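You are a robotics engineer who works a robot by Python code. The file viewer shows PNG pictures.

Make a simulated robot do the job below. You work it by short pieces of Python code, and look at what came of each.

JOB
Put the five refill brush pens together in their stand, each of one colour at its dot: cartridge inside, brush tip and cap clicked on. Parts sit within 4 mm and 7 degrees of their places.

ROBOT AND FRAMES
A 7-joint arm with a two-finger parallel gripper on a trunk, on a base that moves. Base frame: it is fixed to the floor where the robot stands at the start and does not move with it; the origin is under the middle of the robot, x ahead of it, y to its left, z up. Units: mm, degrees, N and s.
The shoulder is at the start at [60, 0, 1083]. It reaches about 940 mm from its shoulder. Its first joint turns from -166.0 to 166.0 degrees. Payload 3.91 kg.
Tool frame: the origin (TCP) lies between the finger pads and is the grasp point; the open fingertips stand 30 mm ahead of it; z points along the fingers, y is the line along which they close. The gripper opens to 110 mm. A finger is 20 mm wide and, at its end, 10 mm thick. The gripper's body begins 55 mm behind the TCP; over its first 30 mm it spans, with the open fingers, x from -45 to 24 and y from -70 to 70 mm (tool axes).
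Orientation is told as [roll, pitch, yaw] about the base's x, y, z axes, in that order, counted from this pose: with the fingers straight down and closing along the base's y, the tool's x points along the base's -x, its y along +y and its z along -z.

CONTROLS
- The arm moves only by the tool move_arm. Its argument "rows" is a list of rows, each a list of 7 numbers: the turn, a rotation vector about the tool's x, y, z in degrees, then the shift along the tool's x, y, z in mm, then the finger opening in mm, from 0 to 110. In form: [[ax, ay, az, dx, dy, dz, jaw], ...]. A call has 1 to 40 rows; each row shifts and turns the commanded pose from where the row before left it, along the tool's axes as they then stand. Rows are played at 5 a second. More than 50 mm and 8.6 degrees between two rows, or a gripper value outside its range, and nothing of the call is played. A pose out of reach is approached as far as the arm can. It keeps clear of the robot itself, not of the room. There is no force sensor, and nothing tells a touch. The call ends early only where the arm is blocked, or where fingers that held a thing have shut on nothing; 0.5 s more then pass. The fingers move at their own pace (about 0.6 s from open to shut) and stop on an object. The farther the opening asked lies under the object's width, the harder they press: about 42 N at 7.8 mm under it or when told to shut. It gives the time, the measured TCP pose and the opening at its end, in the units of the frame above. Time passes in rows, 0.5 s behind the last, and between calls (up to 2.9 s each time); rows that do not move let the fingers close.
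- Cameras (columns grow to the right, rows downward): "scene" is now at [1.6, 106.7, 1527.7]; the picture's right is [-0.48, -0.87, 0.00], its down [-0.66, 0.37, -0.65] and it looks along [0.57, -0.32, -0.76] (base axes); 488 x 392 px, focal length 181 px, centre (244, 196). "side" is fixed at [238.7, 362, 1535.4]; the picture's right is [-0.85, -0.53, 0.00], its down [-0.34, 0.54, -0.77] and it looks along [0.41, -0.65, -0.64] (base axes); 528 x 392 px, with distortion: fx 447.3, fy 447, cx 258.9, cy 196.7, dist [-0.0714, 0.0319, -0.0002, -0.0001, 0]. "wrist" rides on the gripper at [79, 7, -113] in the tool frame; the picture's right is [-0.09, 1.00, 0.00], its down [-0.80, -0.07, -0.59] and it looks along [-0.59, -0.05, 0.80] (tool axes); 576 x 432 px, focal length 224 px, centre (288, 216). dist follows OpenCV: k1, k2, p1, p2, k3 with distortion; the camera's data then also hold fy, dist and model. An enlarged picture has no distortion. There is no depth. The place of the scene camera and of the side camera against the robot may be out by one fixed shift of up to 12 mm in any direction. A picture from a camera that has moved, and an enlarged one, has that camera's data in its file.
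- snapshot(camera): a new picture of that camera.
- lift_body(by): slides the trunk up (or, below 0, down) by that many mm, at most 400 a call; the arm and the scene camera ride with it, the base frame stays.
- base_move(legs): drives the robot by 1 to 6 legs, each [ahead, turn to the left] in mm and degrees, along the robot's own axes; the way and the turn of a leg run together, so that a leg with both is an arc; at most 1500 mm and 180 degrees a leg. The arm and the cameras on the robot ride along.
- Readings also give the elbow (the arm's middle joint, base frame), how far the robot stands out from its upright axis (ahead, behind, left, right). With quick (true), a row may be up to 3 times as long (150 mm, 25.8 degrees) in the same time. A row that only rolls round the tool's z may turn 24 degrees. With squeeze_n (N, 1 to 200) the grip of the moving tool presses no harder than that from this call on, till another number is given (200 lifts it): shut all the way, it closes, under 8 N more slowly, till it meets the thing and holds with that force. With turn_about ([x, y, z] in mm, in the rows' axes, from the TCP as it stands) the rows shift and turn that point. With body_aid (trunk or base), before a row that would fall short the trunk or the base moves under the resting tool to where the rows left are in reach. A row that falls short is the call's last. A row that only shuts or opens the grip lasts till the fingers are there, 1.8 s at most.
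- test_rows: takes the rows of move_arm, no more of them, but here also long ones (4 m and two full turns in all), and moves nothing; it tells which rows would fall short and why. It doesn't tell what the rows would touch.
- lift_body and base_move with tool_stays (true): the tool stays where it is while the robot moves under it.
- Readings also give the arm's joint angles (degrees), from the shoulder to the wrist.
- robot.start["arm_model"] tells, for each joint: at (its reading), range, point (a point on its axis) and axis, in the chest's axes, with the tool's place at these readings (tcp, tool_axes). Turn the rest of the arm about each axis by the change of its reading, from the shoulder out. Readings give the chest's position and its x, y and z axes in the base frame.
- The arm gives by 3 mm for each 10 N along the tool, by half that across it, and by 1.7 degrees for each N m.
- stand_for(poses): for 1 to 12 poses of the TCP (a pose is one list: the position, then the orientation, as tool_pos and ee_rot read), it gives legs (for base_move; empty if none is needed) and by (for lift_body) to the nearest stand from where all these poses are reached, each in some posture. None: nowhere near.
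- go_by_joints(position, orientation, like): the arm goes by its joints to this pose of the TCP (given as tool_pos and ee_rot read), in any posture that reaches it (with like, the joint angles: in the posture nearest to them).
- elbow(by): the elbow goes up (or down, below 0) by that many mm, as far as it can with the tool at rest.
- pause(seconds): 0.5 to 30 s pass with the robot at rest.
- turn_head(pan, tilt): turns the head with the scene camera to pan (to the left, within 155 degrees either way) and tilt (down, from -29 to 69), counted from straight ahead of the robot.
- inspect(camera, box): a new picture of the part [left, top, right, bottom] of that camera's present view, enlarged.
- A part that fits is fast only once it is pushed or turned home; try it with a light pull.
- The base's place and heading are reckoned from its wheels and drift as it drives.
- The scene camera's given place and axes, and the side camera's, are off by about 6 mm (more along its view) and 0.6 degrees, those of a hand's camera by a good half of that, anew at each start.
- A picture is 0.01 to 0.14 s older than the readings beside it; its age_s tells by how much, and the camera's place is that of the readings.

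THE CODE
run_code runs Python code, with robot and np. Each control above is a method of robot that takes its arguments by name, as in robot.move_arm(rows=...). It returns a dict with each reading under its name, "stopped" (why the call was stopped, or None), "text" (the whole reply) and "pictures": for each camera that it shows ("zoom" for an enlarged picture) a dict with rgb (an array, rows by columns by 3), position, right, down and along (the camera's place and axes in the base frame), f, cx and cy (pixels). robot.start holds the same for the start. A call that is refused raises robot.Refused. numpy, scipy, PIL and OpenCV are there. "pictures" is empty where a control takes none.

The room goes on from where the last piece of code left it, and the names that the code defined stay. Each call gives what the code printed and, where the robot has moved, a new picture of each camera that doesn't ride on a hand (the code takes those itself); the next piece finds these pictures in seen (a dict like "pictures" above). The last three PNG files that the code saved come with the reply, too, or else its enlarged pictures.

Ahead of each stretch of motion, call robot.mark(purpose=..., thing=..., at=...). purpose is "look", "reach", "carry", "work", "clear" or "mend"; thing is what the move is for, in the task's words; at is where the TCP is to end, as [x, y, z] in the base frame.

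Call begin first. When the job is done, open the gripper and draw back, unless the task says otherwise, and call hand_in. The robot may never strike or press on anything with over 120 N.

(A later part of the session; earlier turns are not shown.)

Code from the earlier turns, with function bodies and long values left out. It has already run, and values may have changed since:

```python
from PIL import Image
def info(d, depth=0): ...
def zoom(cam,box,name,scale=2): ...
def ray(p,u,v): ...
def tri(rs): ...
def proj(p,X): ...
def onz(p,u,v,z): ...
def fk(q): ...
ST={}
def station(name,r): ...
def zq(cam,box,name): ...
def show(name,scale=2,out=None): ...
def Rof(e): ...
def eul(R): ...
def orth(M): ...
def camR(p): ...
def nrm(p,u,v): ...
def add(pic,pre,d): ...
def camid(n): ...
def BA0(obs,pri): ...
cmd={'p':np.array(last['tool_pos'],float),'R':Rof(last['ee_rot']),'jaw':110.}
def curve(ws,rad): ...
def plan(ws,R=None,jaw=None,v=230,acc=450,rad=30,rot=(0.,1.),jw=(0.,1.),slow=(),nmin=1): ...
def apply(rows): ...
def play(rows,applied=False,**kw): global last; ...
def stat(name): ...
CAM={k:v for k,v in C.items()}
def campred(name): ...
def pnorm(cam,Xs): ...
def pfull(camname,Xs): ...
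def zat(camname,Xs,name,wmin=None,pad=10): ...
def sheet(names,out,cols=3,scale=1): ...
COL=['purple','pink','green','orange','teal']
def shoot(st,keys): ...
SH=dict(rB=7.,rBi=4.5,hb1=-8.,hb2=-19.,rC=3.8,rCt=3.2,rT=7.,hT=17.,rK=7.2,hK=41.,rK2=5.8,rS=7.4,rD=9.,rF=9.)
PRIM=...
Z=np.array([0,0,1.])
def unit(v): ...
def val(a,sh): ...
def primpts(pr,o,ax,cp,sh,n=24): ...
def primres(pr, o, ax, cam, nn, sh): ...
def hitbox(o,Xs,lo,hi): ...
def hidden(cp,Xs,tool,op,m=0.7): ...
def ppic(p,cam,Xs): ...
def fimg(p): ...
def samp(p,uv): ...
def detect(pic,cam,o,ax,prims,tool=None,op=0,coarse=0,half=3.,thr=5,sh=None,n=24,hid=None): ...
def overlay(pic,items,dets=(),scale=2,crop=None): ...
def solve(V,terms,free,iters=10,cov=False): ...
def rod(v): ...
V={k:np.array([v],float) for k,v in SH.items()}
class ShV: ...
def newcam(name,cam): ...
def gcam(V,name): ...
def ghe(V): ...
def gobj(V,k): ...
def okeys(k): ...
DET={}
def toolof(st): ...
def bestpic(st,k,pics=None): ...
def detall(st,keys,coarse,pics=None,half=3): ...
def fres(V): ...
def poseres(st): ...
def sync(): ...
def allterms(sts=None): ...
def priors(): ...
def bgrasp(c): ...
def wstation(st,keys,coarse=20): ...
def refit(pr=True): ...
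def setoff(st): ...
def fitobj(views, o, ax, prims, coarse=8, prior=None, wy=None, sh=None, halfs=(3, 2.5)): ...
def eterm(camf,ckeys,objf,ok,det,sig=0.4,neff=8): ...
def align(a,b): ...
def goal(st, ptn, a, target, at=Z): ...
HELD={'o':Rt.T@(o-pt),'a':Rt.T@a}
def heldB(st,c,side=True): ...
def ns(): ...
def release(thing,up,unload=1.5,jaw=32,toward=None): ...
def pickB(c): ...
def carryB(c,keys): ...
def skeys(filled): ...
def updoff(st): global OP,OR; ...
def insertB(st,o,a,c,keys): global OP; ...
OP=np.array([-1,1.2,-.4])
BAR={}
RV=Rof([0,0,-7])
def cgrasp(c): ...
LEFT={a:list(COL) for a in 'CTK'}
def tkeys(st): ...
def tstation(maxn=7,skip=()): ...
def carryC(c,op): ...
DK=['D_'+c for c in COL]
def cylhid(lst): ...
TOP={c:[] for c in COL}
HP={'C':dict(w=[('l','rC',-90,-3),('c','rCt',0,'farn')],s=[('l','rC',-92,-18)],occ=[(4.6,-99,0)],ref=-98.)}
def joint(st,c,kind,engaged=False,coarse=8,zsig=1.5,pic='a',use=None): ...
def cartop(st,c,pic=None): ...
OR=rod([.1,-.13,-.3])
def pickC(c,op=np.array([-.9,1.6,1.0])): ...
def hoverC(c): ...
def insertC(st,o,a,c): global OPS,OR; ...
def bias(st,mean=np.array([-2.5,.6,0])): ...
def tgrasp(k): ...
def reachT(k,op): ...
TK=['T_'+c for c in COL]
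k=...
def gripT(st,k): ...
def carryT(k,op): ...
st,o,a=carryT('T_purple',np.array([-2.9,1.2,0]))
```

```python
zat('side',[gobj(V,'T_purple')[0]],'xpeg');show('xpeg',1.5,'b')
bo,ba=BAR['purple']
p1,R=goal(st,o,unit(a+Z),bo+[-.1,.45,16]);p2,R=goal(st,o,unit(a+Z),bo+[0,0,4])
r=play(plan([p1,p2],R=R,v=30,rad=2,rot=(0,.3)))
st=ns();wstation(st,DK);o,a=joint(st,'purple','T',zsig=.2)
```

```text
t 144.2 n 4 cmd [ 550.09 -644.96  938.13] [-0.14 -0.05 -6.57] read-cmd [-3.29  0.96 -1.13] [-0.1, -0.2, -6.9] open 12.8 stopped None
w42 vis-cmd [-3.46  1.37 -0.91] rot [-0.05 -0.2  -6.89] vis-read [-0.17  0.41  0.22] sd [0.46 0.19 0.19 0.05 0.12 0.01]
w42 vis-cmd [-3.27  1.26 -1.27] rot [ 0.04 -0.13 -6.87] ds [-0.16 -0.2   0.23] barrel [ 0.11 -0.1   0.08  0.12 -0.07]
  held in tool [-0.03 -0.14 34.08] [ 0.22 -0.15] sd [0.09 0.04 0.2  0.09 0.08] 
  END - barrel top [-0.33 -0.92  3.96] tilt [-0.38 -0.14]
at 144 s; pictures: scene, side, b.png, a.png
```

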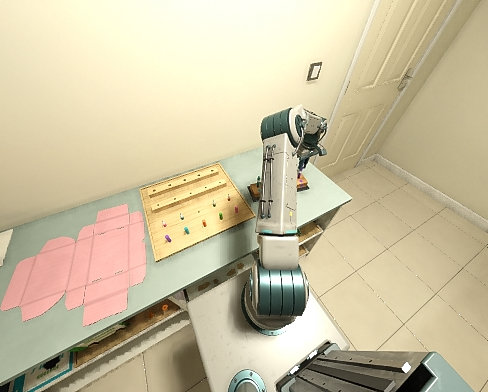

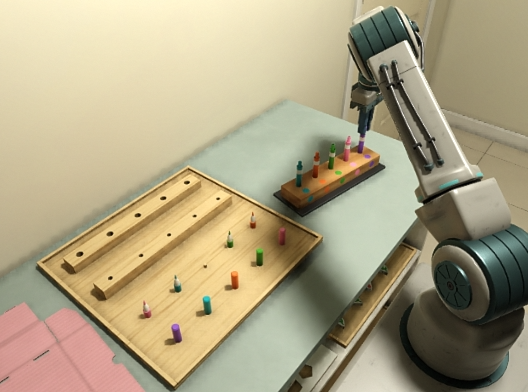

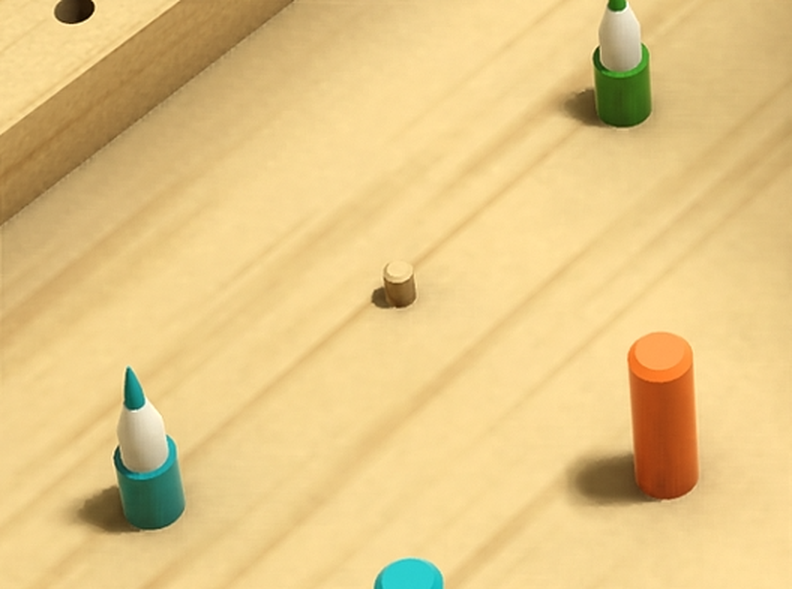

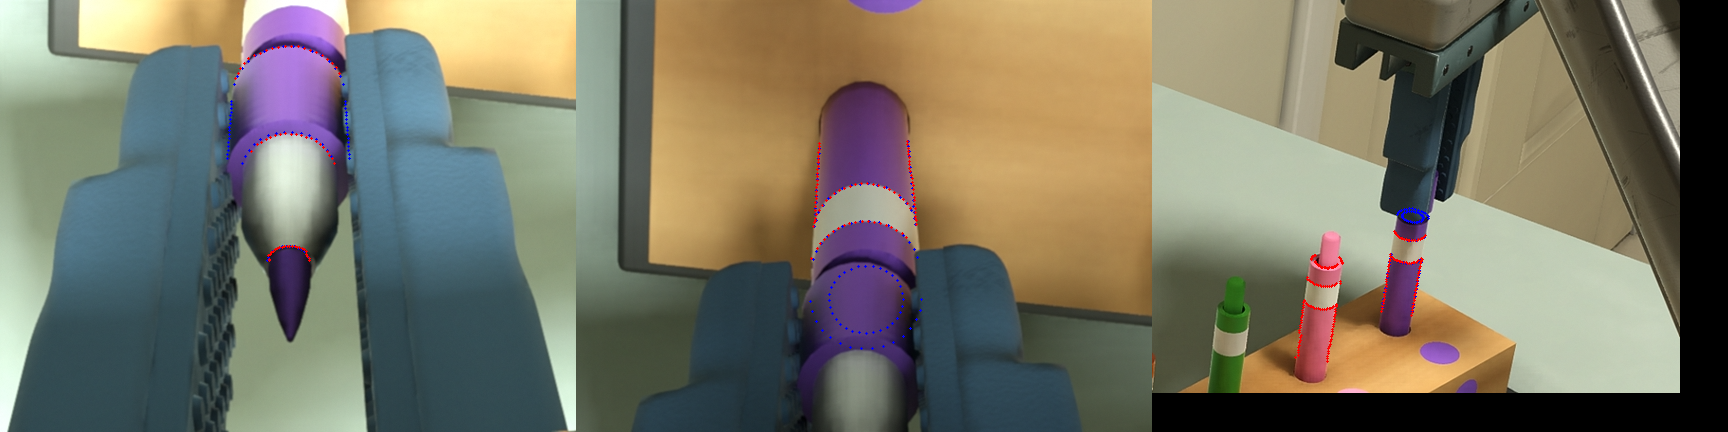

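```python
bo,ba=BAR['purple']
p1,R=goal(st,o,Z,bo+[0,-.1,2]);p2,R=goal(st,o,Z,bo+[0,-.1,-3])
robot.mark(purpose='work',thing='purple brush tip',at=(p2+[0,0,3]).round().tolist())
r=play(plan([p1,p2],R=R,v=14,rad=1))
st=ns();wstation(st,DK);o,a=joint(st,'purple','T',zsig=.3)
```

```text
t 145.1 n 3 cmd [ 550.43 -644.13  931.17] [-0.14 -0.05 -6.57] read-cmd [-3.03  2.53  2.33] [-0.2, -0.3, -6.9] open 12.8 stopped None
w43 vis-cmd [-3.25  1.43  2.01] rot [-0.15 -0.31 -6.87] vis-read [-0.23 -1.11 -0.32] sd [0.45 0.19 0.18 0.05 0.12 0.01]
w43 vis-cmd [-3.06  1.31  1.63] rot [-0.05 -0.24 -6.85] ds [-0.21 -0.25  0.28] barrel [ 0.04 -0.18  0.03  0.08 -0.11]
  held in tool [-0.17 -0.15 34.16] [ 0.36 -0.11] sd [0.13 0.05 0.29 0.11 0.1 ] 
  END - barrel top [ 0.46 -0.06 -0.13] tilt [-0.6   0.02]
at 145 s; pictures: scene, side, a.png
```

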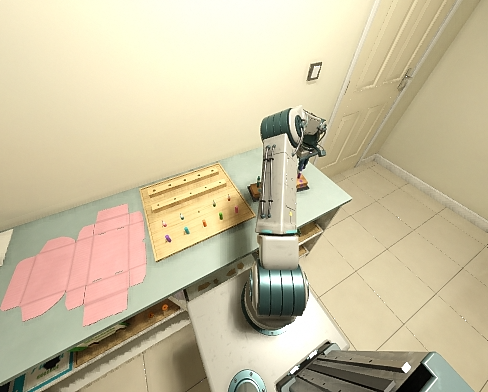

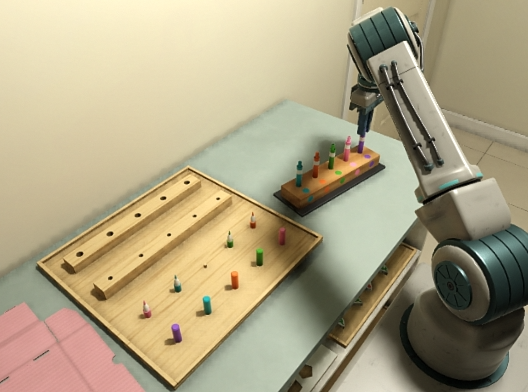

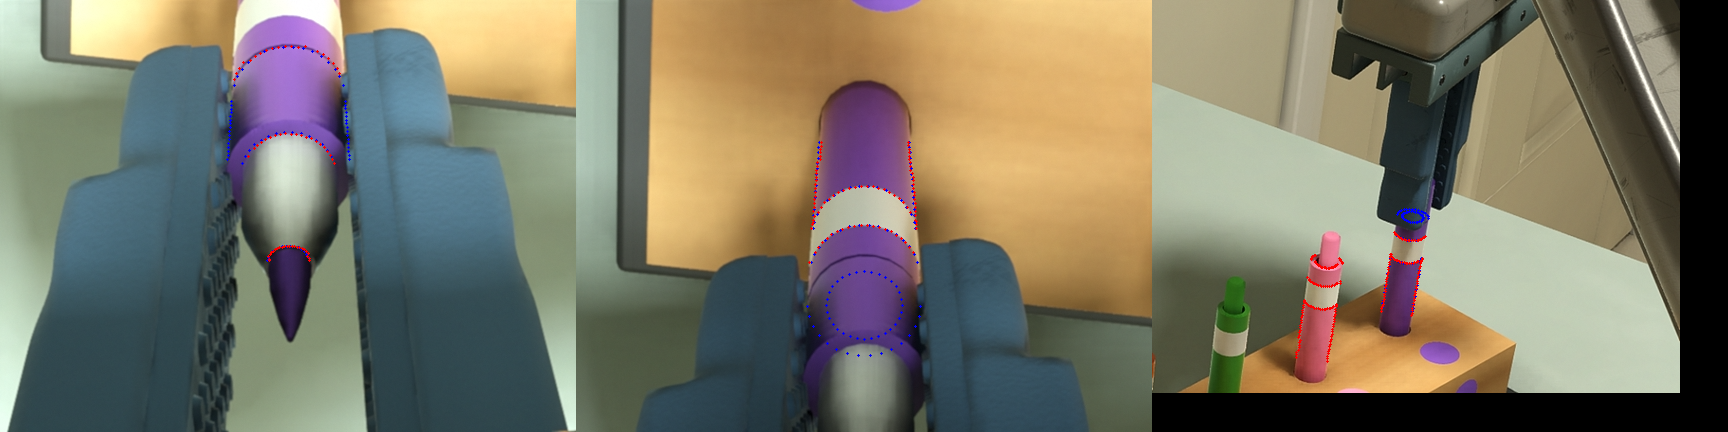

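```python
r=play(plan([cmd['p']+[-.3,0,-3.2]],v=12))
st=ns();wstation(st,DK);o,a=joint(st,'purple','T',zsig=.3,pic='b')
r=play(plan([cmd['p']+[0,0,9]],v=20))
st=ns();wstation(st,DK);o,a=joint(st,'purple','T',zsig=.3,engaged=True,coarse=14)
```

```text
t 145.7 n 2 cmd [ 550.13 -644.13  927.97] [-0.14 -0.05 -6.57] read-cmd [-3.73  2.83  3.23] [-0.3, -0.5, -6.9] open 12.8 stopped None
w44 vis-cmd [-3.57  1.64  4.2 ] rot [-0.2  -0.5  -6.85] vis-read [ 0.15 -1.19  0.97] sd [0.44 0.19 0.18 0.05 0.12 0.01]
w44 vis-cmd [-3.33  1.51  3.82] rot [-0.1  -0.4  -6.83] ds [-0.25 -0.27  0.29] barrel [-0.52  0.12 -0.01 -0.24  0.08]
  held in tool [-0.47  0.05 34.37] [ 0.6  -0.36] sd [0.13 0.03 0.29 0.12 0.08] 
  END - barrel top [ 0.88 -0.04 -1.31] tilt [-1.02 -0.14]
t 146.6 n 3 cmd [ 550.13 -644.13  936.97] [-0.14 -0.05 -6.57] read-cmd [-4.53  1.93  0.13] [-0.1, -0.3, -6.9] open 12.8 stopped None
w45 vis-cmd [-3.89  1.72 -0.04] rot [-0.09 -0.3  -6.89] vis-read [ 0.64 -0.21 -0.17] sd [0.46 0.19 0.19 0.05 0.12 0.01]
w45 vis-cmd [-3.61  1.58 -0.42] rot [ 0.01 -0.19 -6.87] ds [-0.2  -0.23  0.26] barrel [-0.87  0.26  4.6  -0.16  0.08]
  held in tool [-0.24 -0.12 34.48] [ 0.16 -0.15] sd [0.13 0.03 0.29 0.13 0.07] 
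  END - barrel top [ 0.58 -0.16 -1.27] tilt [-0.37 -0.12]
at 147 s; pictures: scene, side, b.png, a.png
```

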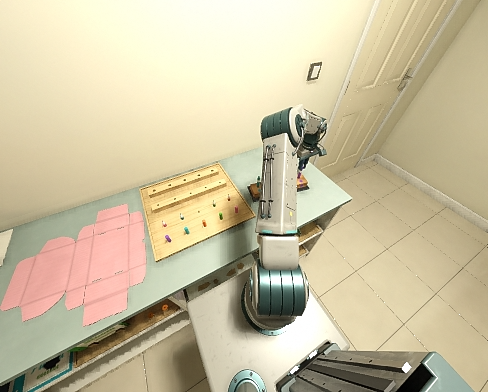

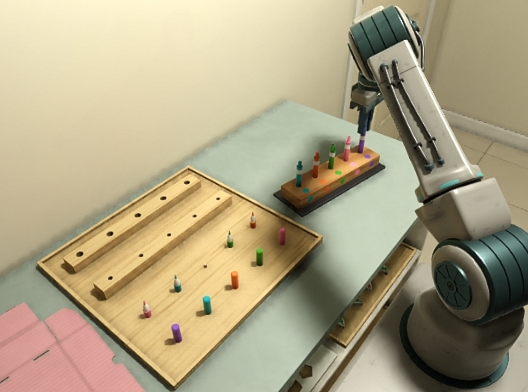

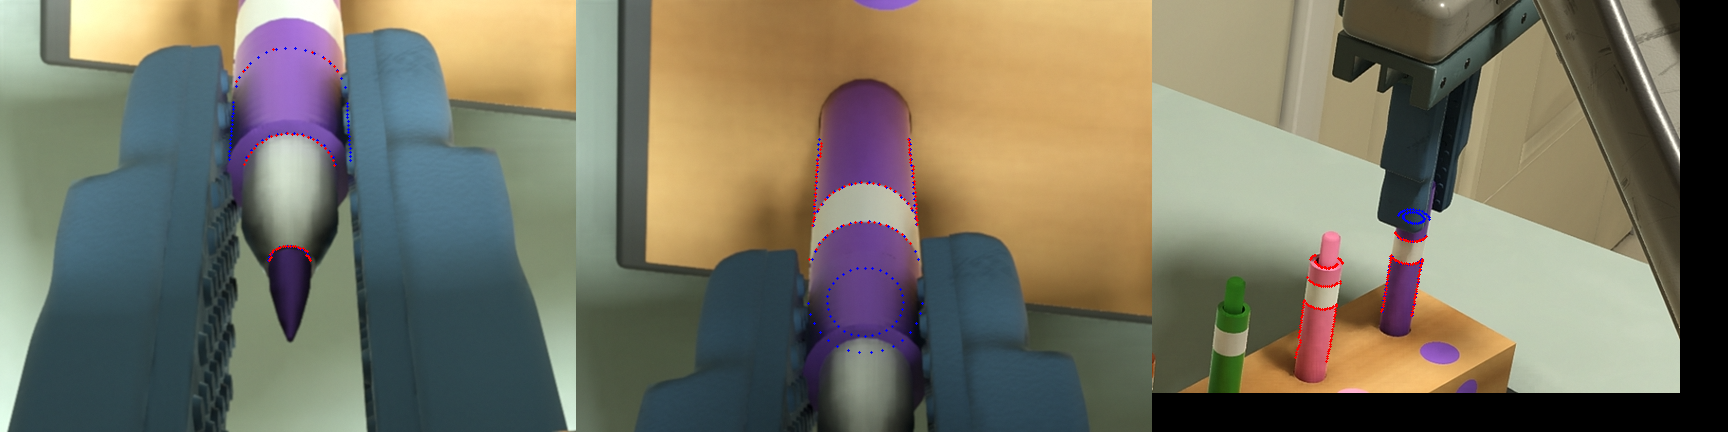

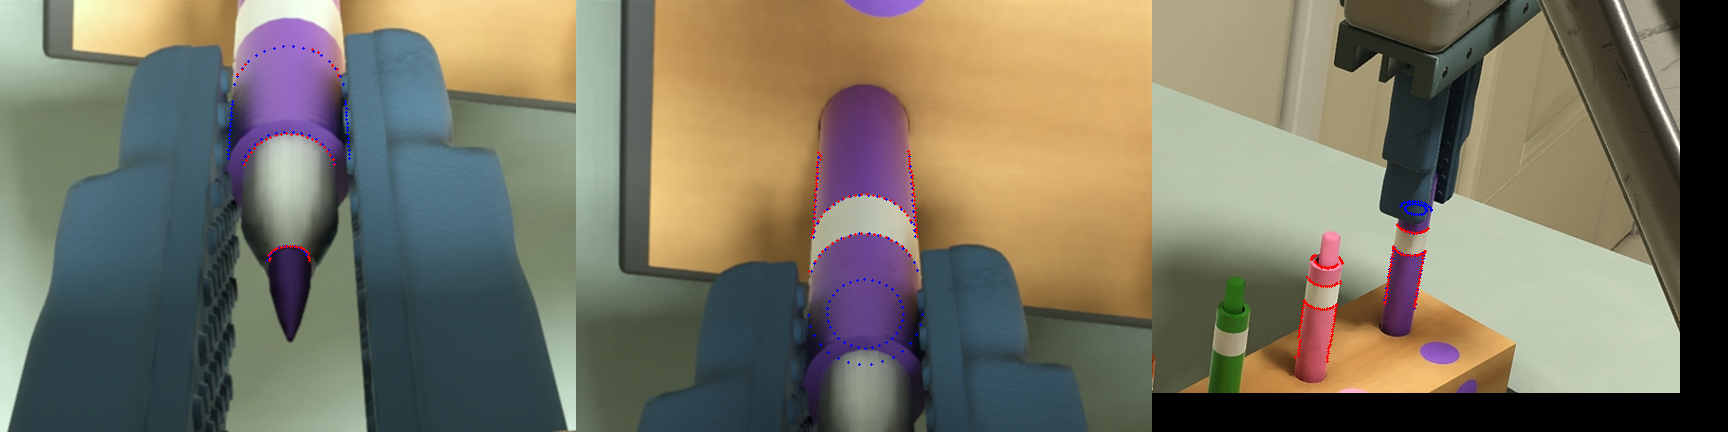

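```python
def setdown(st,c,thing,up):
    dz=BAR[c][0][2]-gobj(V,'S_'+c)[0][2]-60.2
    dxy=-0.7*(BAR[c][0]-gobj(V,'S_'+c)[0])[:2]
    play(plan([cmd['p']+[dxy[0],dxy[1],-dz-.8]],v=25))
    BAR[c]=(gobj(V,'S_'+c)[0]+60.2*Z,Z)
    updoff(st)
    release(thing,up,unload=.5,jaw=30)
setdown(st,'purple','purple brush tip',58)
TOP['purple']=[(7.4,0,18),(5.6,18,48)]
st=ns();wstation(st,DK);joint(st,'purple',None,pic='d')
bo,ba=BAR['purple'];zat(st,[bo,bo+48*Z],st+'_t')
o,a,D,sd=fitobj([(st+'_t',CAM[st],toolof(st),30),('y'+st,(CAM['side'][0],CAM['side'][1]+[-.22,-.22,.22]),toolof(st),30)],bo,ba,[PRIM['T'][0]]+PRIM['T'][2:],coarse=4)
print('tip on barrel',o-bo,np.degrees(a[:2]),sd)
sheet([st+'_t','y'+st],'b',cols=2,scale=1.3)
st=reachT('T_pink',np.array([-1.3,1.3,1.3]))
gripT(st,'T_pink')
st,o,a=carryT('T_pink',np.array([-3.1,1.4,-.9]))
```

```text
t 147.4 n 2 cmd [ 550.74 -644.31  931.57] [-0.14 -0.05 -6.57] read-cmd [-5.04  2.41  1.23] [-0.1, -0.3, -6.9] open 12.8 stopped None
t 149.3 n 6 cmd [ 550.74 -644.31  989.57] [-0.14 -0.05 -6.57] read-cmd [-3.74  1.51  0.83] [-0.1, -0.3, -6.9] open 30.0 stopped None
w46 vis-cmd [-3.55  1.75  0.51] rot [-0.08 -0.31 -6.88] vis-read [ 0.19  0.23 -0.32] sd [0.58 0.28 0.24 0.06 0.13 0.02]
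w46 vis-cmd [-3.53  1.59  0.15] rot [-0.01 -0.33 -6.86] ds [-0.24 -0.19  0.16] barrel [-0.43  0.45  0.05 -0.07  0.07]
tip on barrel [ 0.11 -0.11 -0.05] [-0.14  0.05] [0.07 0.05 0.08 0.14 0.11]
t 153.9 n 21 cmd [694.32  51.64 853.36] [-0.15  0.15 -6.7 ] read-cmd [-2.22  2.56  0.54] [-0.1, 0.2, -7.0] open 32.8 stopped None
['T_pink', 'T_teal', 'K_purple', 'K_teal']
w47 vis-cmd [-1.92  1.96  1.59] rot [ 0.27  0.   -6.8 ] vis-read [ 0.3  -0.6   1.05] sd [0.1  0.09 0.05 0.03 0.03 0.01]
t 155.5 n 3 cmd [694.94  50.98 839.77] [-0.42  0.14 -6.9 ] read-cmd [-2.34  2.52  0.93] [-0.1, 0.5, -7.1] open 13.1 stopped None
['T_teal', 'K_purple', 'K_teal']
w48 vis-cmd [-1.36  2.37  1.17] rot [-0.14  0.5  -7.07] vis-read [ 0.98 -0.15  0.25] sd [0.38 0.46 0.15 0.11 0.09 0.15]
moved [-0.05  0.37 -0.  ] tilt [ 0.14 -0.25] in tool [ 0.3  -0.04 34.29] [0.07 0.04 0.15 0.09 0.07]
t 159.9 n 20 cmd [ 569.   -589.21  956.93] [-0.42  0.14 -6.9 ] read-cmd [-3.4   2.21 -0.33] [-0.1, 0.5, -7.1] open 13.1 stopped None
w49 vis-cmd [-2.49  2.22 -0.21] rot [-0.05  0.45 -7.01] vis-read [0.91 0.01 0.12] sd [0.52 0.24 0.15 0.06 0.13 0.01]
w49 vis-cmd [-2.49  2.19 -0.29] rot [-0.03  0.45 -7.  ] ds [-0.07 -0.12  0.08] barrel [-0.21  0.16  0.    0.1  -0.14]
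  held in tool [ 0.31 -0.06 34.35] [ 0.29 -0.34] sd [0.09 0.03 0.2  0.09 0.06] 
  END - barrel top [ 0.55  0.62 23.55] tilt [ 0.11 -0.33]
at 160 s; pictures: scene, side, b.png, c.png, a.png
```

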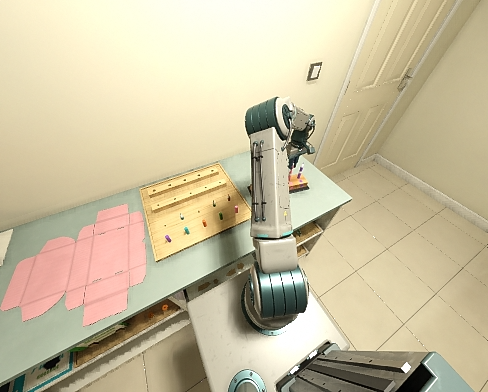

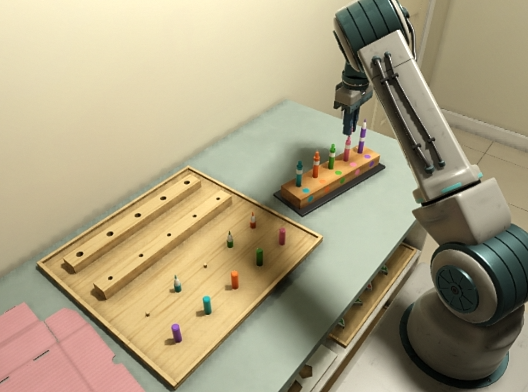

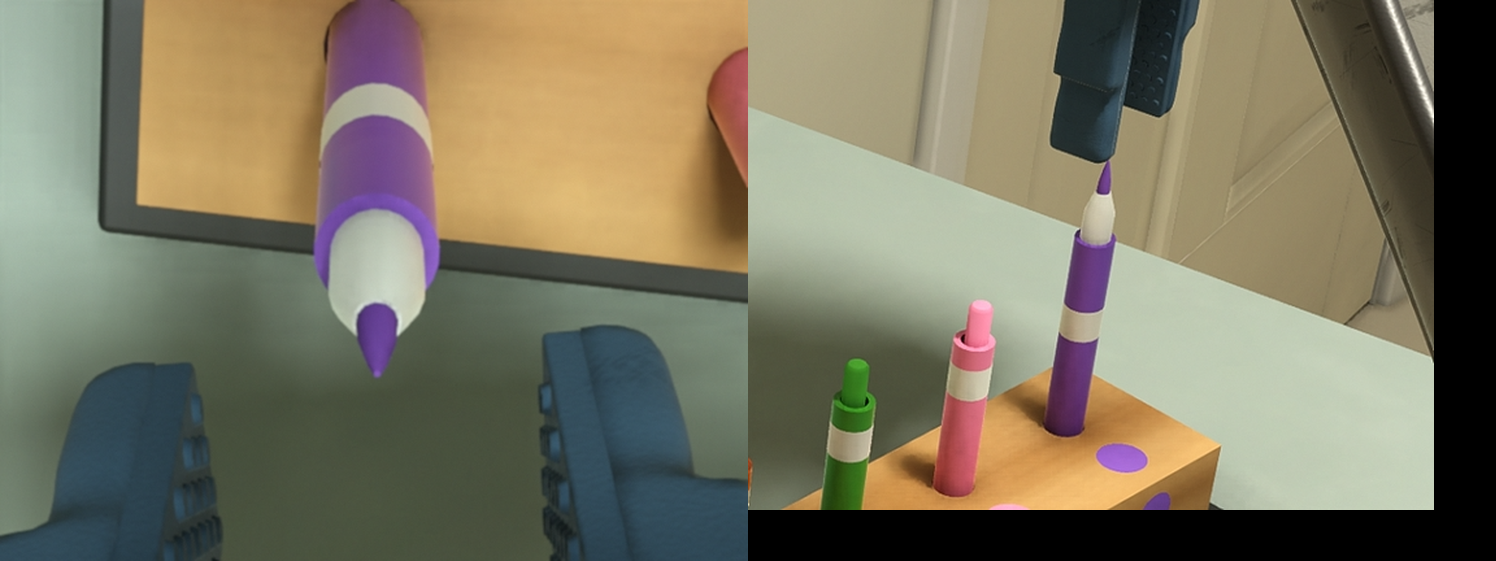

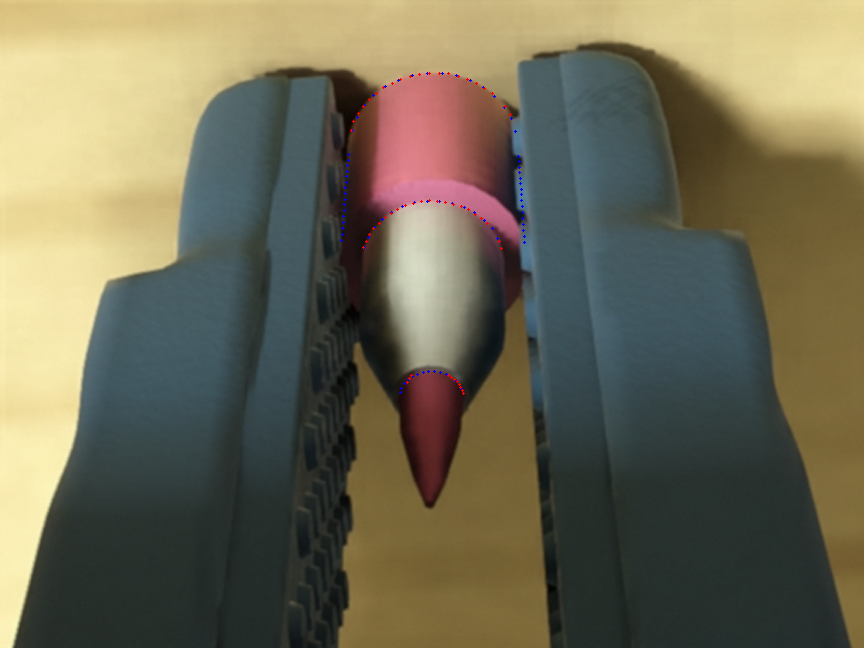

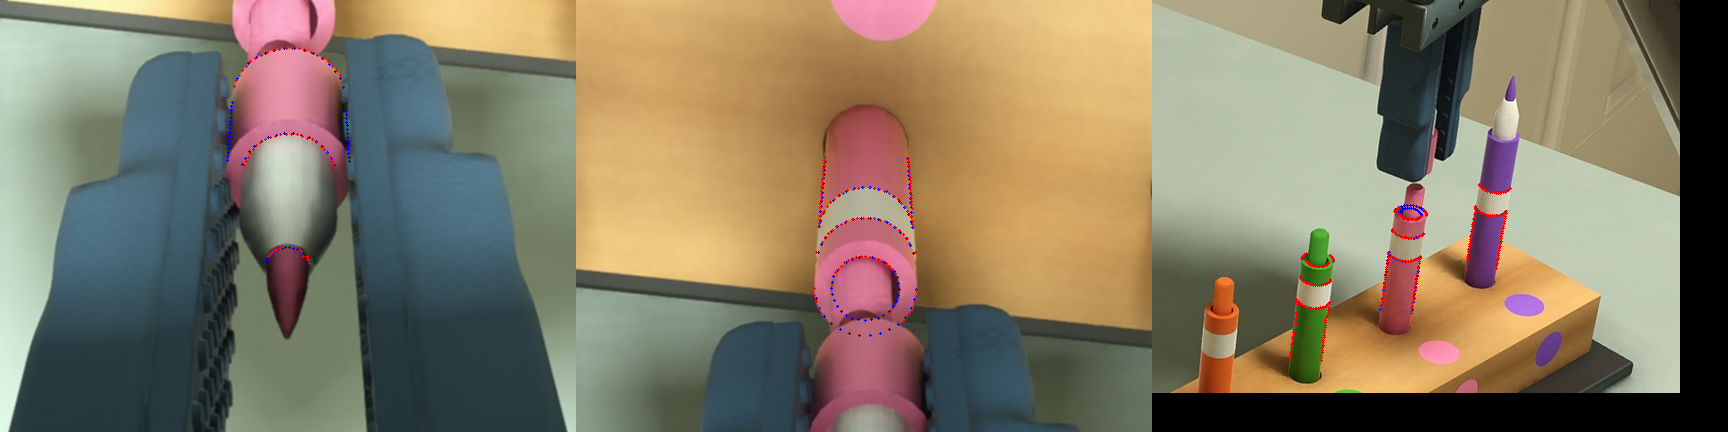

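```python
HB=np.array([-.4,0.05,.8])
COFF={'pink':[-.64,-.42],'green':[.39,-.46],'orange':[.17,-.52],'teal':[-.32,-.17]}
def putT(st,o,a,c):
    bo,ba=BAR[c];assert np.linalg.norm((o-bo)[:2])<4;co=np.array(COFF[c])
    p1,R=goal(st,o+HB,unit(a+Z),bo+np.r_[.7*co,16]);p2,R=goal(st,o+HB,unit(a+Z),bo+np.r_[.3*co,6])
    r=play(plan([p1,p2],R=R,v=35,rad=2,rot=(0,.3)))
    st=ns();wstation(st,DK);o,a=joint(st,c,'T',zsig=.2,pic='b');bo,ba=BAR[c]
    e=o+HB-bo;assert e[2]<8.5 and np.linalg.norm(e[:2])<1.8 and a[2]>.999
    p1,R=goal(st,o+HB,Z,bo+[0,0,2.5]);p2,R=goal(st,o+HB,Z,bo+[0,0,-6.5])
    robot.mark(purpose='work',thing=c+' brush tip',at=(p2+[0,0,6.5]).round().tolist())
    rows=plan([p1,p2],R=R,v=18,rad=1);apply(rows);rows.append([0.]*7)
    r2=plan([p2+[0,0,9]],v=25);apply(r2)
    play(rows+r2,applied=True)
    st=ns();wstation(st,DK);o,a=joint(st,c,'T',zsig=.2,engaged=True,coarse=14)
    lift=BAR[c][0][2]-gobj(V,'S_'+c)[0][2]-60.2;gap=(o+HB-BAR[c][0])[2];print('LIFT',lift,'GAP',gap)
    return st,lift>1.5 and gap<.6
st,ok=putT(st,o,a,'pink');print(ok)
```

```text
t 161.1 n 4 cmd [ 568.63 -589.92  938.58] [-0.58  0.07 -6.9 ] read-cmd [-4.63  2.32 -0.98] [-0.4, -0.1, -7.0] open 13.1 stopped None
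w50 vis-cmd [-3.49  2.12 -0.41] rot [-0.37 -0.12 -7.01] vis-read [ 1.14 -0.2   0.57] sd [0.47 0.21 0.14 0.05 0.13 0.01]
w50 vis-cmd [-3.32  2.07 -0.49] rot [-0.35 -0.02 -7.  ] ds [-0.08 -0.1   0.05] barrel [-0.28  0.19  0.01 -0.11 -0.21]
  held in tool [ 0.32 -0.06 34.39] [ 0.16 -0.31] sd [0.09 0.03 0.2  0.1  0.06] 
  END - barrel top [-0.35 -0.46  4.96] tilt [-0.18  0.06]
t 163.0 n 8 cmd [ 569.37 -589.51  935.31] [-0.58  0.07 -6.9 ] read-cmd [-4.37  2.41 -0.21] [-0.5, 0.0, -7.0] open 13.1 stopped None
w51 vis-cmd [-3.51  2.68  0.26] rot [-0.49  0.   -7.01] vis-read [0.87 0.26 0.48] sd [0.47 0.2  0.14 0.05 0.13 0.01]
w51 vis-cmd [-3.33  2.62  0.18] rot [-0.47  0.11 -7.01] ds [-0.07 -0.1   0.07] barrel [-0.14  0.72  2.79 -0.21  0.29]
  held in tool [ 0.21 -0.22 34.4 ] [ 1.01 -0.26] sd [0.11 0.04 0.2  0.13 0.09] 
  END - barrel top [ 0.27 -0.26 -0.43] tilt [-0.87  0.31]
LIFT 2.792218560037483 GAP 0.3669554652208262
True
at 163 s; pictures: scene, side, b.png, a.png
```

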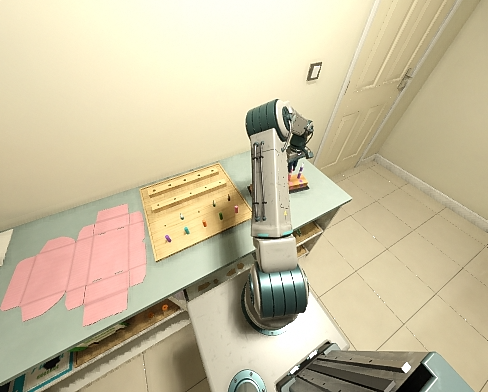

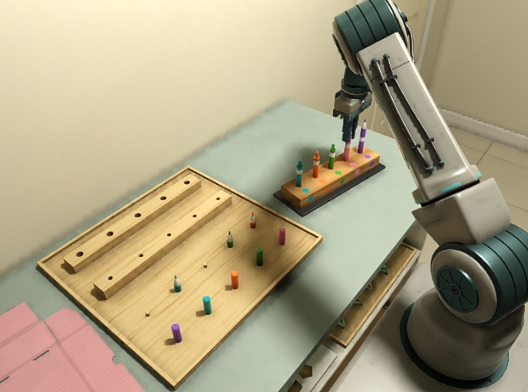

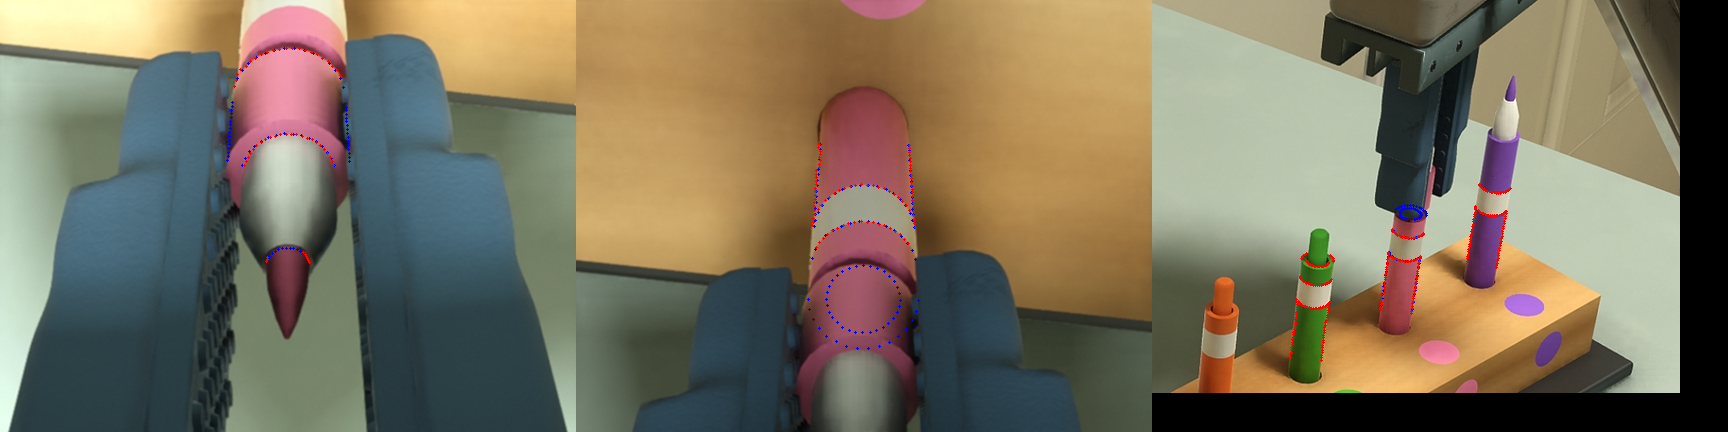

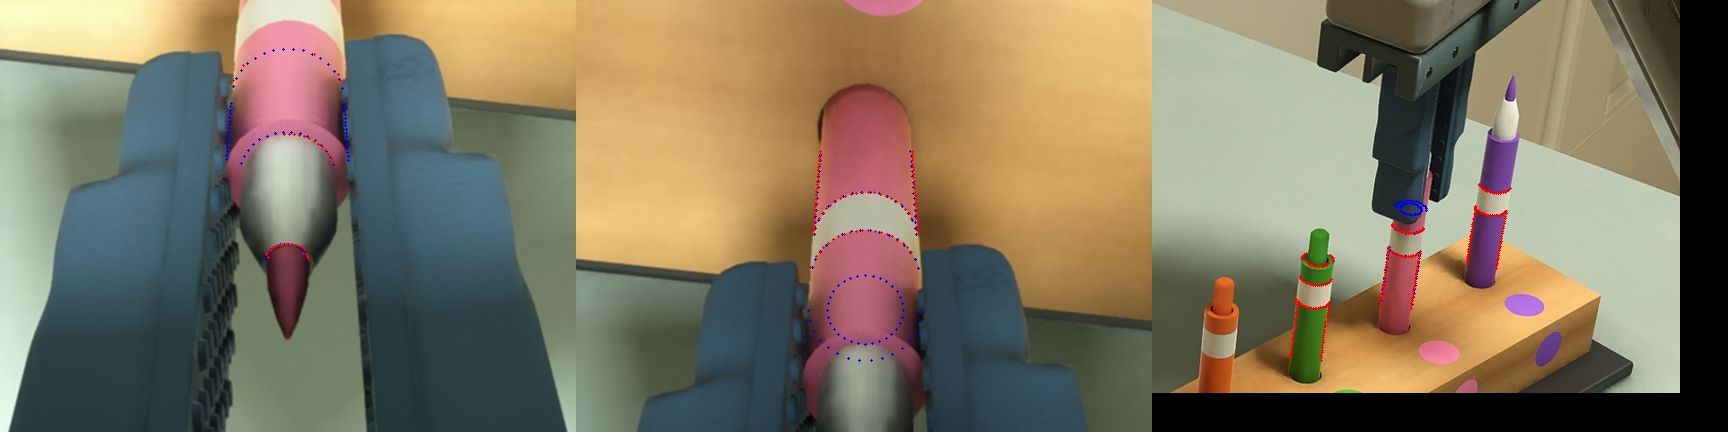

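```python
HB=np.array([-.3,0.05,.6])
def finishT(st,c):
    setdown(st,c,c+' brush tip',58)
    TOP[c]=[(7.4,0,18),(5.6,18,48)]
    st=ns();wstation(st,DK);joint(st,c,None,pic='d');updoff(st)
    bo,ba=BAR[c];zat(st,[bo,bo+48*Z],st+'_t')
    o,a,D,sd=fitobj([(st+'_t',CAM[st],toolof(st),30),('y'+st,(CAM['side'][0],CAM['side'][1]+[-.15,-.15,.12]),toolof(st),30)],bo,ba,[PRIM['T'][0]]+PRIM['T'][2:],coarse=4)
    print('TIP ON BARREL',o-bo,np.degrees(a[:2]),sd)
    sheet([st+'_t','y'+st],'b',cols=2)
finishT(st,'pink')
st=reachT('T_green',OP+[1.3,0,1.2])
gripT(st,'T_green')
st,o,a=carryT('T_green',OP+[-1.5,0,-1.8])
```

```text
t 163.7 n 2 cmd [ 569.47 -590.02  931.72] [-0.58  0.07 -6.9 ] read-cmd [-4.57  2.22 -0.42] [-0.4, 0.0, -7.0] open 13.1 stopped None
t 165.6 n 6 cmd [ 569.47 -590.02  989.72] [-0.58  0.07 -6.9 ] read-cmd [-2.77  2.62  0.88] [-0.5, 0.0, -7.0] open 30.2 stopped None
w52 vis-cmd [-2.84  2.97  0.69] rot [-0.46  0.01 -7.01] vis-read [-0.07  0.36 -0.18] sd [0.59 0.3  0.16 0.06 0.13 0.02]
w52 vis-cmd [-2.81  2.97  0.66] rot [-0.45  0.02 -7.01] ds [-0.14 -0.11  0.02] barrel [ 0.29  0.21  0.01  0.11 -0.04]
TIP ON BARREL [0.1  0.06 0.2 ] [-0.29 -0.13] [0.07 0.05 0.08 0.14 0.11]
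t 169.0 n 15 cmd [ 666.04 -188.37  852.81] [-0.12  0.05 -6.9 ] read-cmd [-2.64  2.17  1.59] [-0.1, 0.1, -7.0] open 33.2 stopped None
['T_green', 'T_orange', 'K_green', 'K_pink', 'T_teal']
w53 vis-cmd [-1.68  1.99  1.9 ] rot [-0.21  0.34 -7.11] vis-read [ 0.96 -0.19  0.3 ] sd [0.08 0.05 0.04 0.01 0.03 0.01]
t 170.4 n 3 cmd [ 666.22 -187.39  839.47] [ 0.08 -0.3  -6.78] read-cmd [-2.22  2.49  0.43] [0.2, -0.2, -7.2] open 12.8 stopped None
['T_orange', 'K_green', 'K_pink', 'T_teal']
w54 vis-cmd [-1.46  2.12  1.17] rot [ 0.24 -0.03 -7.09] vis-read [ 0.76 -0.37  0.73] sd [0.11 0.28 0.08 0.06 0.05 0.03]
moved [ 0.12  0.15 -0.03] tilt [-0.63 -0.01] in tool [ 0.12 -0.14 34.  ] [0.07 0.04 0.15 0.08 0.09]
t 173.4 n 13 cmd [ 587.36 -534.69  955.64] [ 0.08 -0.3  -6.78] read-cmd [-4.26  2.29 -0.44] [-0.2, -0.2, -7.0] open 12.8 stopped None
w55 vis-cmd [-3.18  1.96  0.02] rot [-0.18 -0.23 -7.03] vis-read [ 1.08 -0.32  0.46] sd [0.52 0.24 0.13 0.06 0.13 0.01]
w55 vis-cmd [-3.18  2.09 -0.05] rot [-0.24 -0.24 -7.03] ds [-0.13 -0.1   0.12] barrel [ 0.33  0.08  0.04  0.17 -0.21]
  held in tool [ 0.2  -0.13 34.05] [0.4  0.03] sd [0.09 0.03 0.2  0.09 0.07] 
  END - barrel top [-0.28 -0.11 22.77] tilt [-0.6   0.34]
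at 173 s; pictures: scene, side, b.png, c.png, a.png
```

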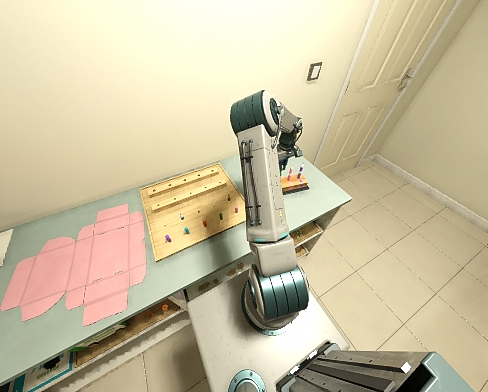

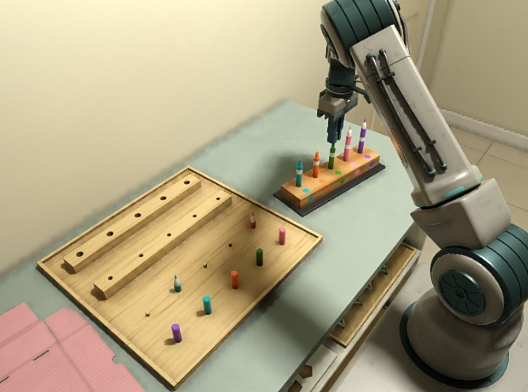

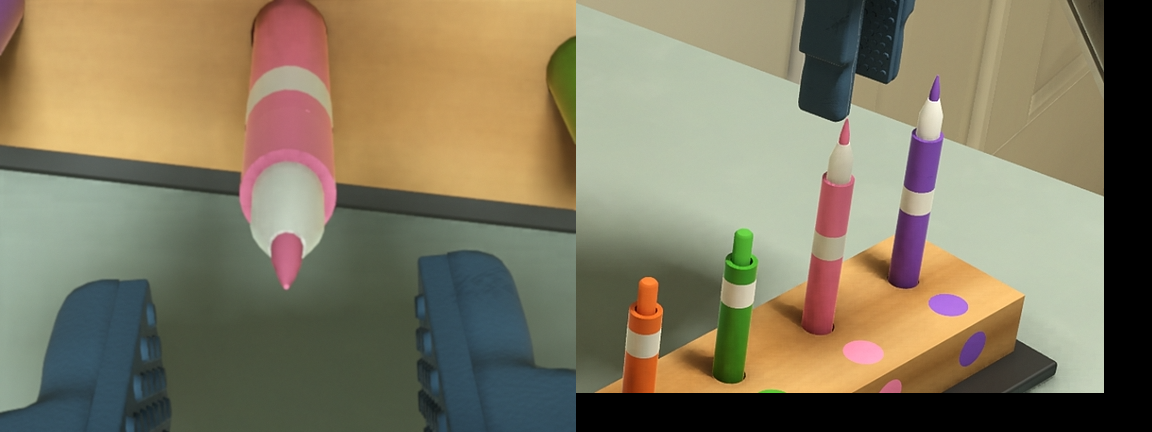

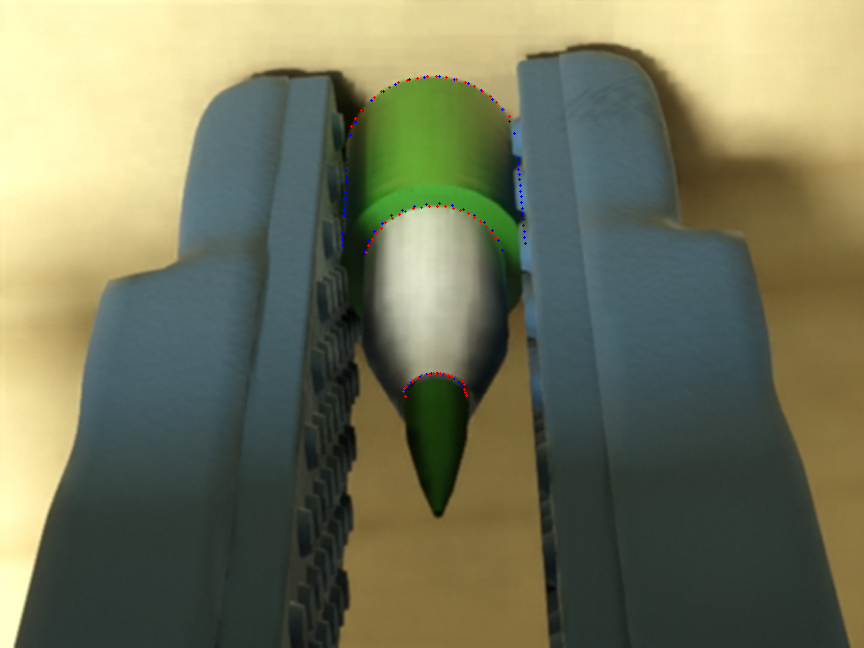

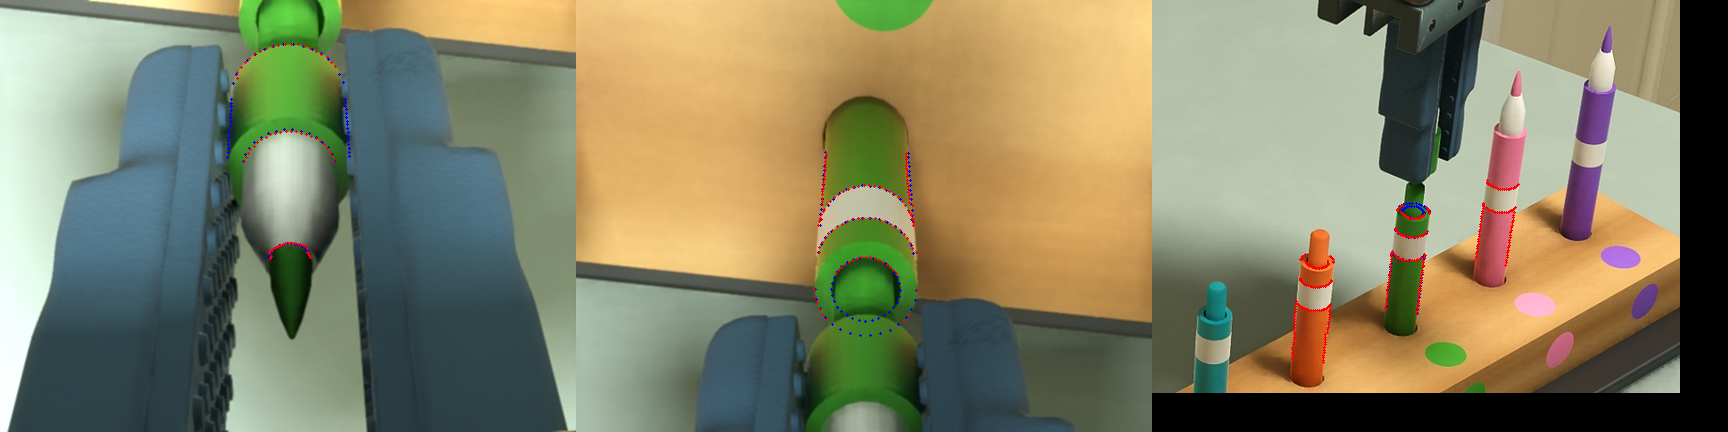

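```python
st,ok=putT(st,o,a,'green');print(ok)
if ok:
    finishT(st,'green')
    st=reachT('T_orange',OP+[1.3,-.3,1.2])
    gripT(st,'T_orange')
    st,o,a=carryT('T_orange',OP+[-1.5,0,-1.8])
```

```text
t 174.4 n 3 cmd [ 588.23 -534.86  938.27] [ 0.22  0.02 -6.79] read-cmd [-2.63  3.36 -1.37] [0.2, 0.3, -7.0] open 12.8 stopped None
w56 vis-cmd [-2.24  2.63 -0.11] rot [ 0.12  0.33 -7.01] vis-read [ 0.39 -0.73  1.26] sd [0.48 0.21 0.12 0.05 0.13 0.01]
w56 vis-cmd [-2.24  2.71 -0.16] rot [ 0.08  0.31 -7.01] ds [-0.1  -0.09  0.11] barrel [ 0.39  0.1   0.02  0.22 -0.24]
  held in tool [ 0.22 -0.15 34.08] [0.31 0.04] sd [0.09 0.03 0.2  0.09 0.07] 
  END - barrel top [1.15 0.53 5.26] tilt [ 0.   -0.04]
t 176.3 n 8 cmd [ 587.38 -535.44  934.91] [ 0.22  0.02 -6.79] read-cmd [-4.08  3.34  1.29] [0.1, 0.2, -7.0] open 12.8 stopped None
w57 vis-cmd [-3.16  3.03  0.39] rot [ 0.06  0.19 -7.02] vis-read [ 0.92 -0.31 -0.9 ] sd [0.47 0.21 0.12 0.05 0.13 0.01]
w57 vis-cmd [-3.02  3.09  0.31] rot [ 0.03  0.26 -7.03] ds [-0.07 -0.08  0.12] barrel [-0.26  0.42  2.84  0.18 -0.07]
  held in tool [-0.21 -0.03 34.14] [ 0.88 -0.19] sd [0.1  0.04 0.2  0.13 0.08] 
  END - barrel top [ 0.64  0.04 -0.5 ] tilt [-0.64 -0.14]
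LIFT 2.836593364438883 GAP 0.10014636678999977
True
t 177.2 n 2 cmd [ 587.56 -535.73  931.27] [ 0.22  0.02 -6.79] read-cmd [-2.96  1.13  0.43] [0.2, 0.2, -7.0] open 12.8 stopped None
t 179.1 n 6 cmd [ 587.56 -535.73  989.27] [ 0.22  0.02 -6.79] read-cmd [-2.66  2.13  0.03] [0.2, 0.2, -7.0] open 29.7 stopped None
w58 vis-cmd [-2.18  1.97  1.09] rot [ 0.1   0.21 -7.01] vis-read [ 0.49 -0.17  1.06] sd [0.6  0.3  0.13 0.06 0.13 0.01]
w58 vis-cmd [-2.25  2.13  1.05] rot [ 0.05  0.17 -7.01] ds [-0.16 -0.09  0.1 ] barrel [-0.17 -0.39  0.02  0.03 -0.28]
TIP ON BARREL [ 0.07 -0.04  0.05] [-0.09  0.11] [0.07 0.05 0.07 0.13 0.11]
t 182.0 n 12 cmd [ 656.07 -266.68  852.41] [ 0.17 -0.15 -6.78] read-cmd [-2.57  2.38 -0.11] [0.2, 0.0, -7.0] open 29.7 stopped None
['T_orange', 'K_pink', 'K_green']
w59 vis-cmd [-3.04  2.85  1.68] rot [ 0.28 -0.15 -6.8 ] vis-read [-0.47  0.47  1.79] sd [0.14 0.14 0.07 0.05 0.05 0.02]
t 183.5 n 3 cmd [ 658.16 -267.69  839.68] [-0.12 -0.   -6.98] read-cmd [-3.46  2.49  0.72] [-0.1, 0.3, -7.0] open 13.0 stopped None
['K_pink']
w60 vis-cmd [-3.46  2.49  0.72] rot [-0.1  0.3 -7. ] vis-read [0. 0. 0.] sd [775.7  917.42 511.67 631.1  397.91 859.18]
moved [-1.43 -0.5  -0.02] tilt [0.21 0.61] in tool [ 0.81 -0.21 33.76] [0.07 0.04 0.15 0.08 0.07]
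t 185.9 n 10 cmd [ 607.85 -480.57  955.62] [-0.12 -0.   -6.98] read-cmd [-1.95  3.47  0.68] [-0.1, 0.3, -7.0] open 13.0 stopped None
w61 vis-cmd [-1.42  2.3   0.68] rot [-0.12  0.28 -7.01] vis-read [ 0.53 -1.17 -0.  ] sd [0.52 0.23 0.13 0.06 0.13 0.01]
w61 vis-cmd [-1.56  2.48  0.55] rot [-0.2   0.18 -7.02] ds [-0.08 -0.1  -0.02] barrel [ 0.24 -0.24  0.04  0.15 -0.17]
  held in tool [ 0.82 -0.14 33.83] [0.06 0.37] sd [0.09 0.03 0.19 0.08 0.06] 
  END - barrel top [ 2.61 -0.16 23.56] tilt [0.19 0.55]
at 186 s; pictures: scene, side, b.png, c.png, a.png
```

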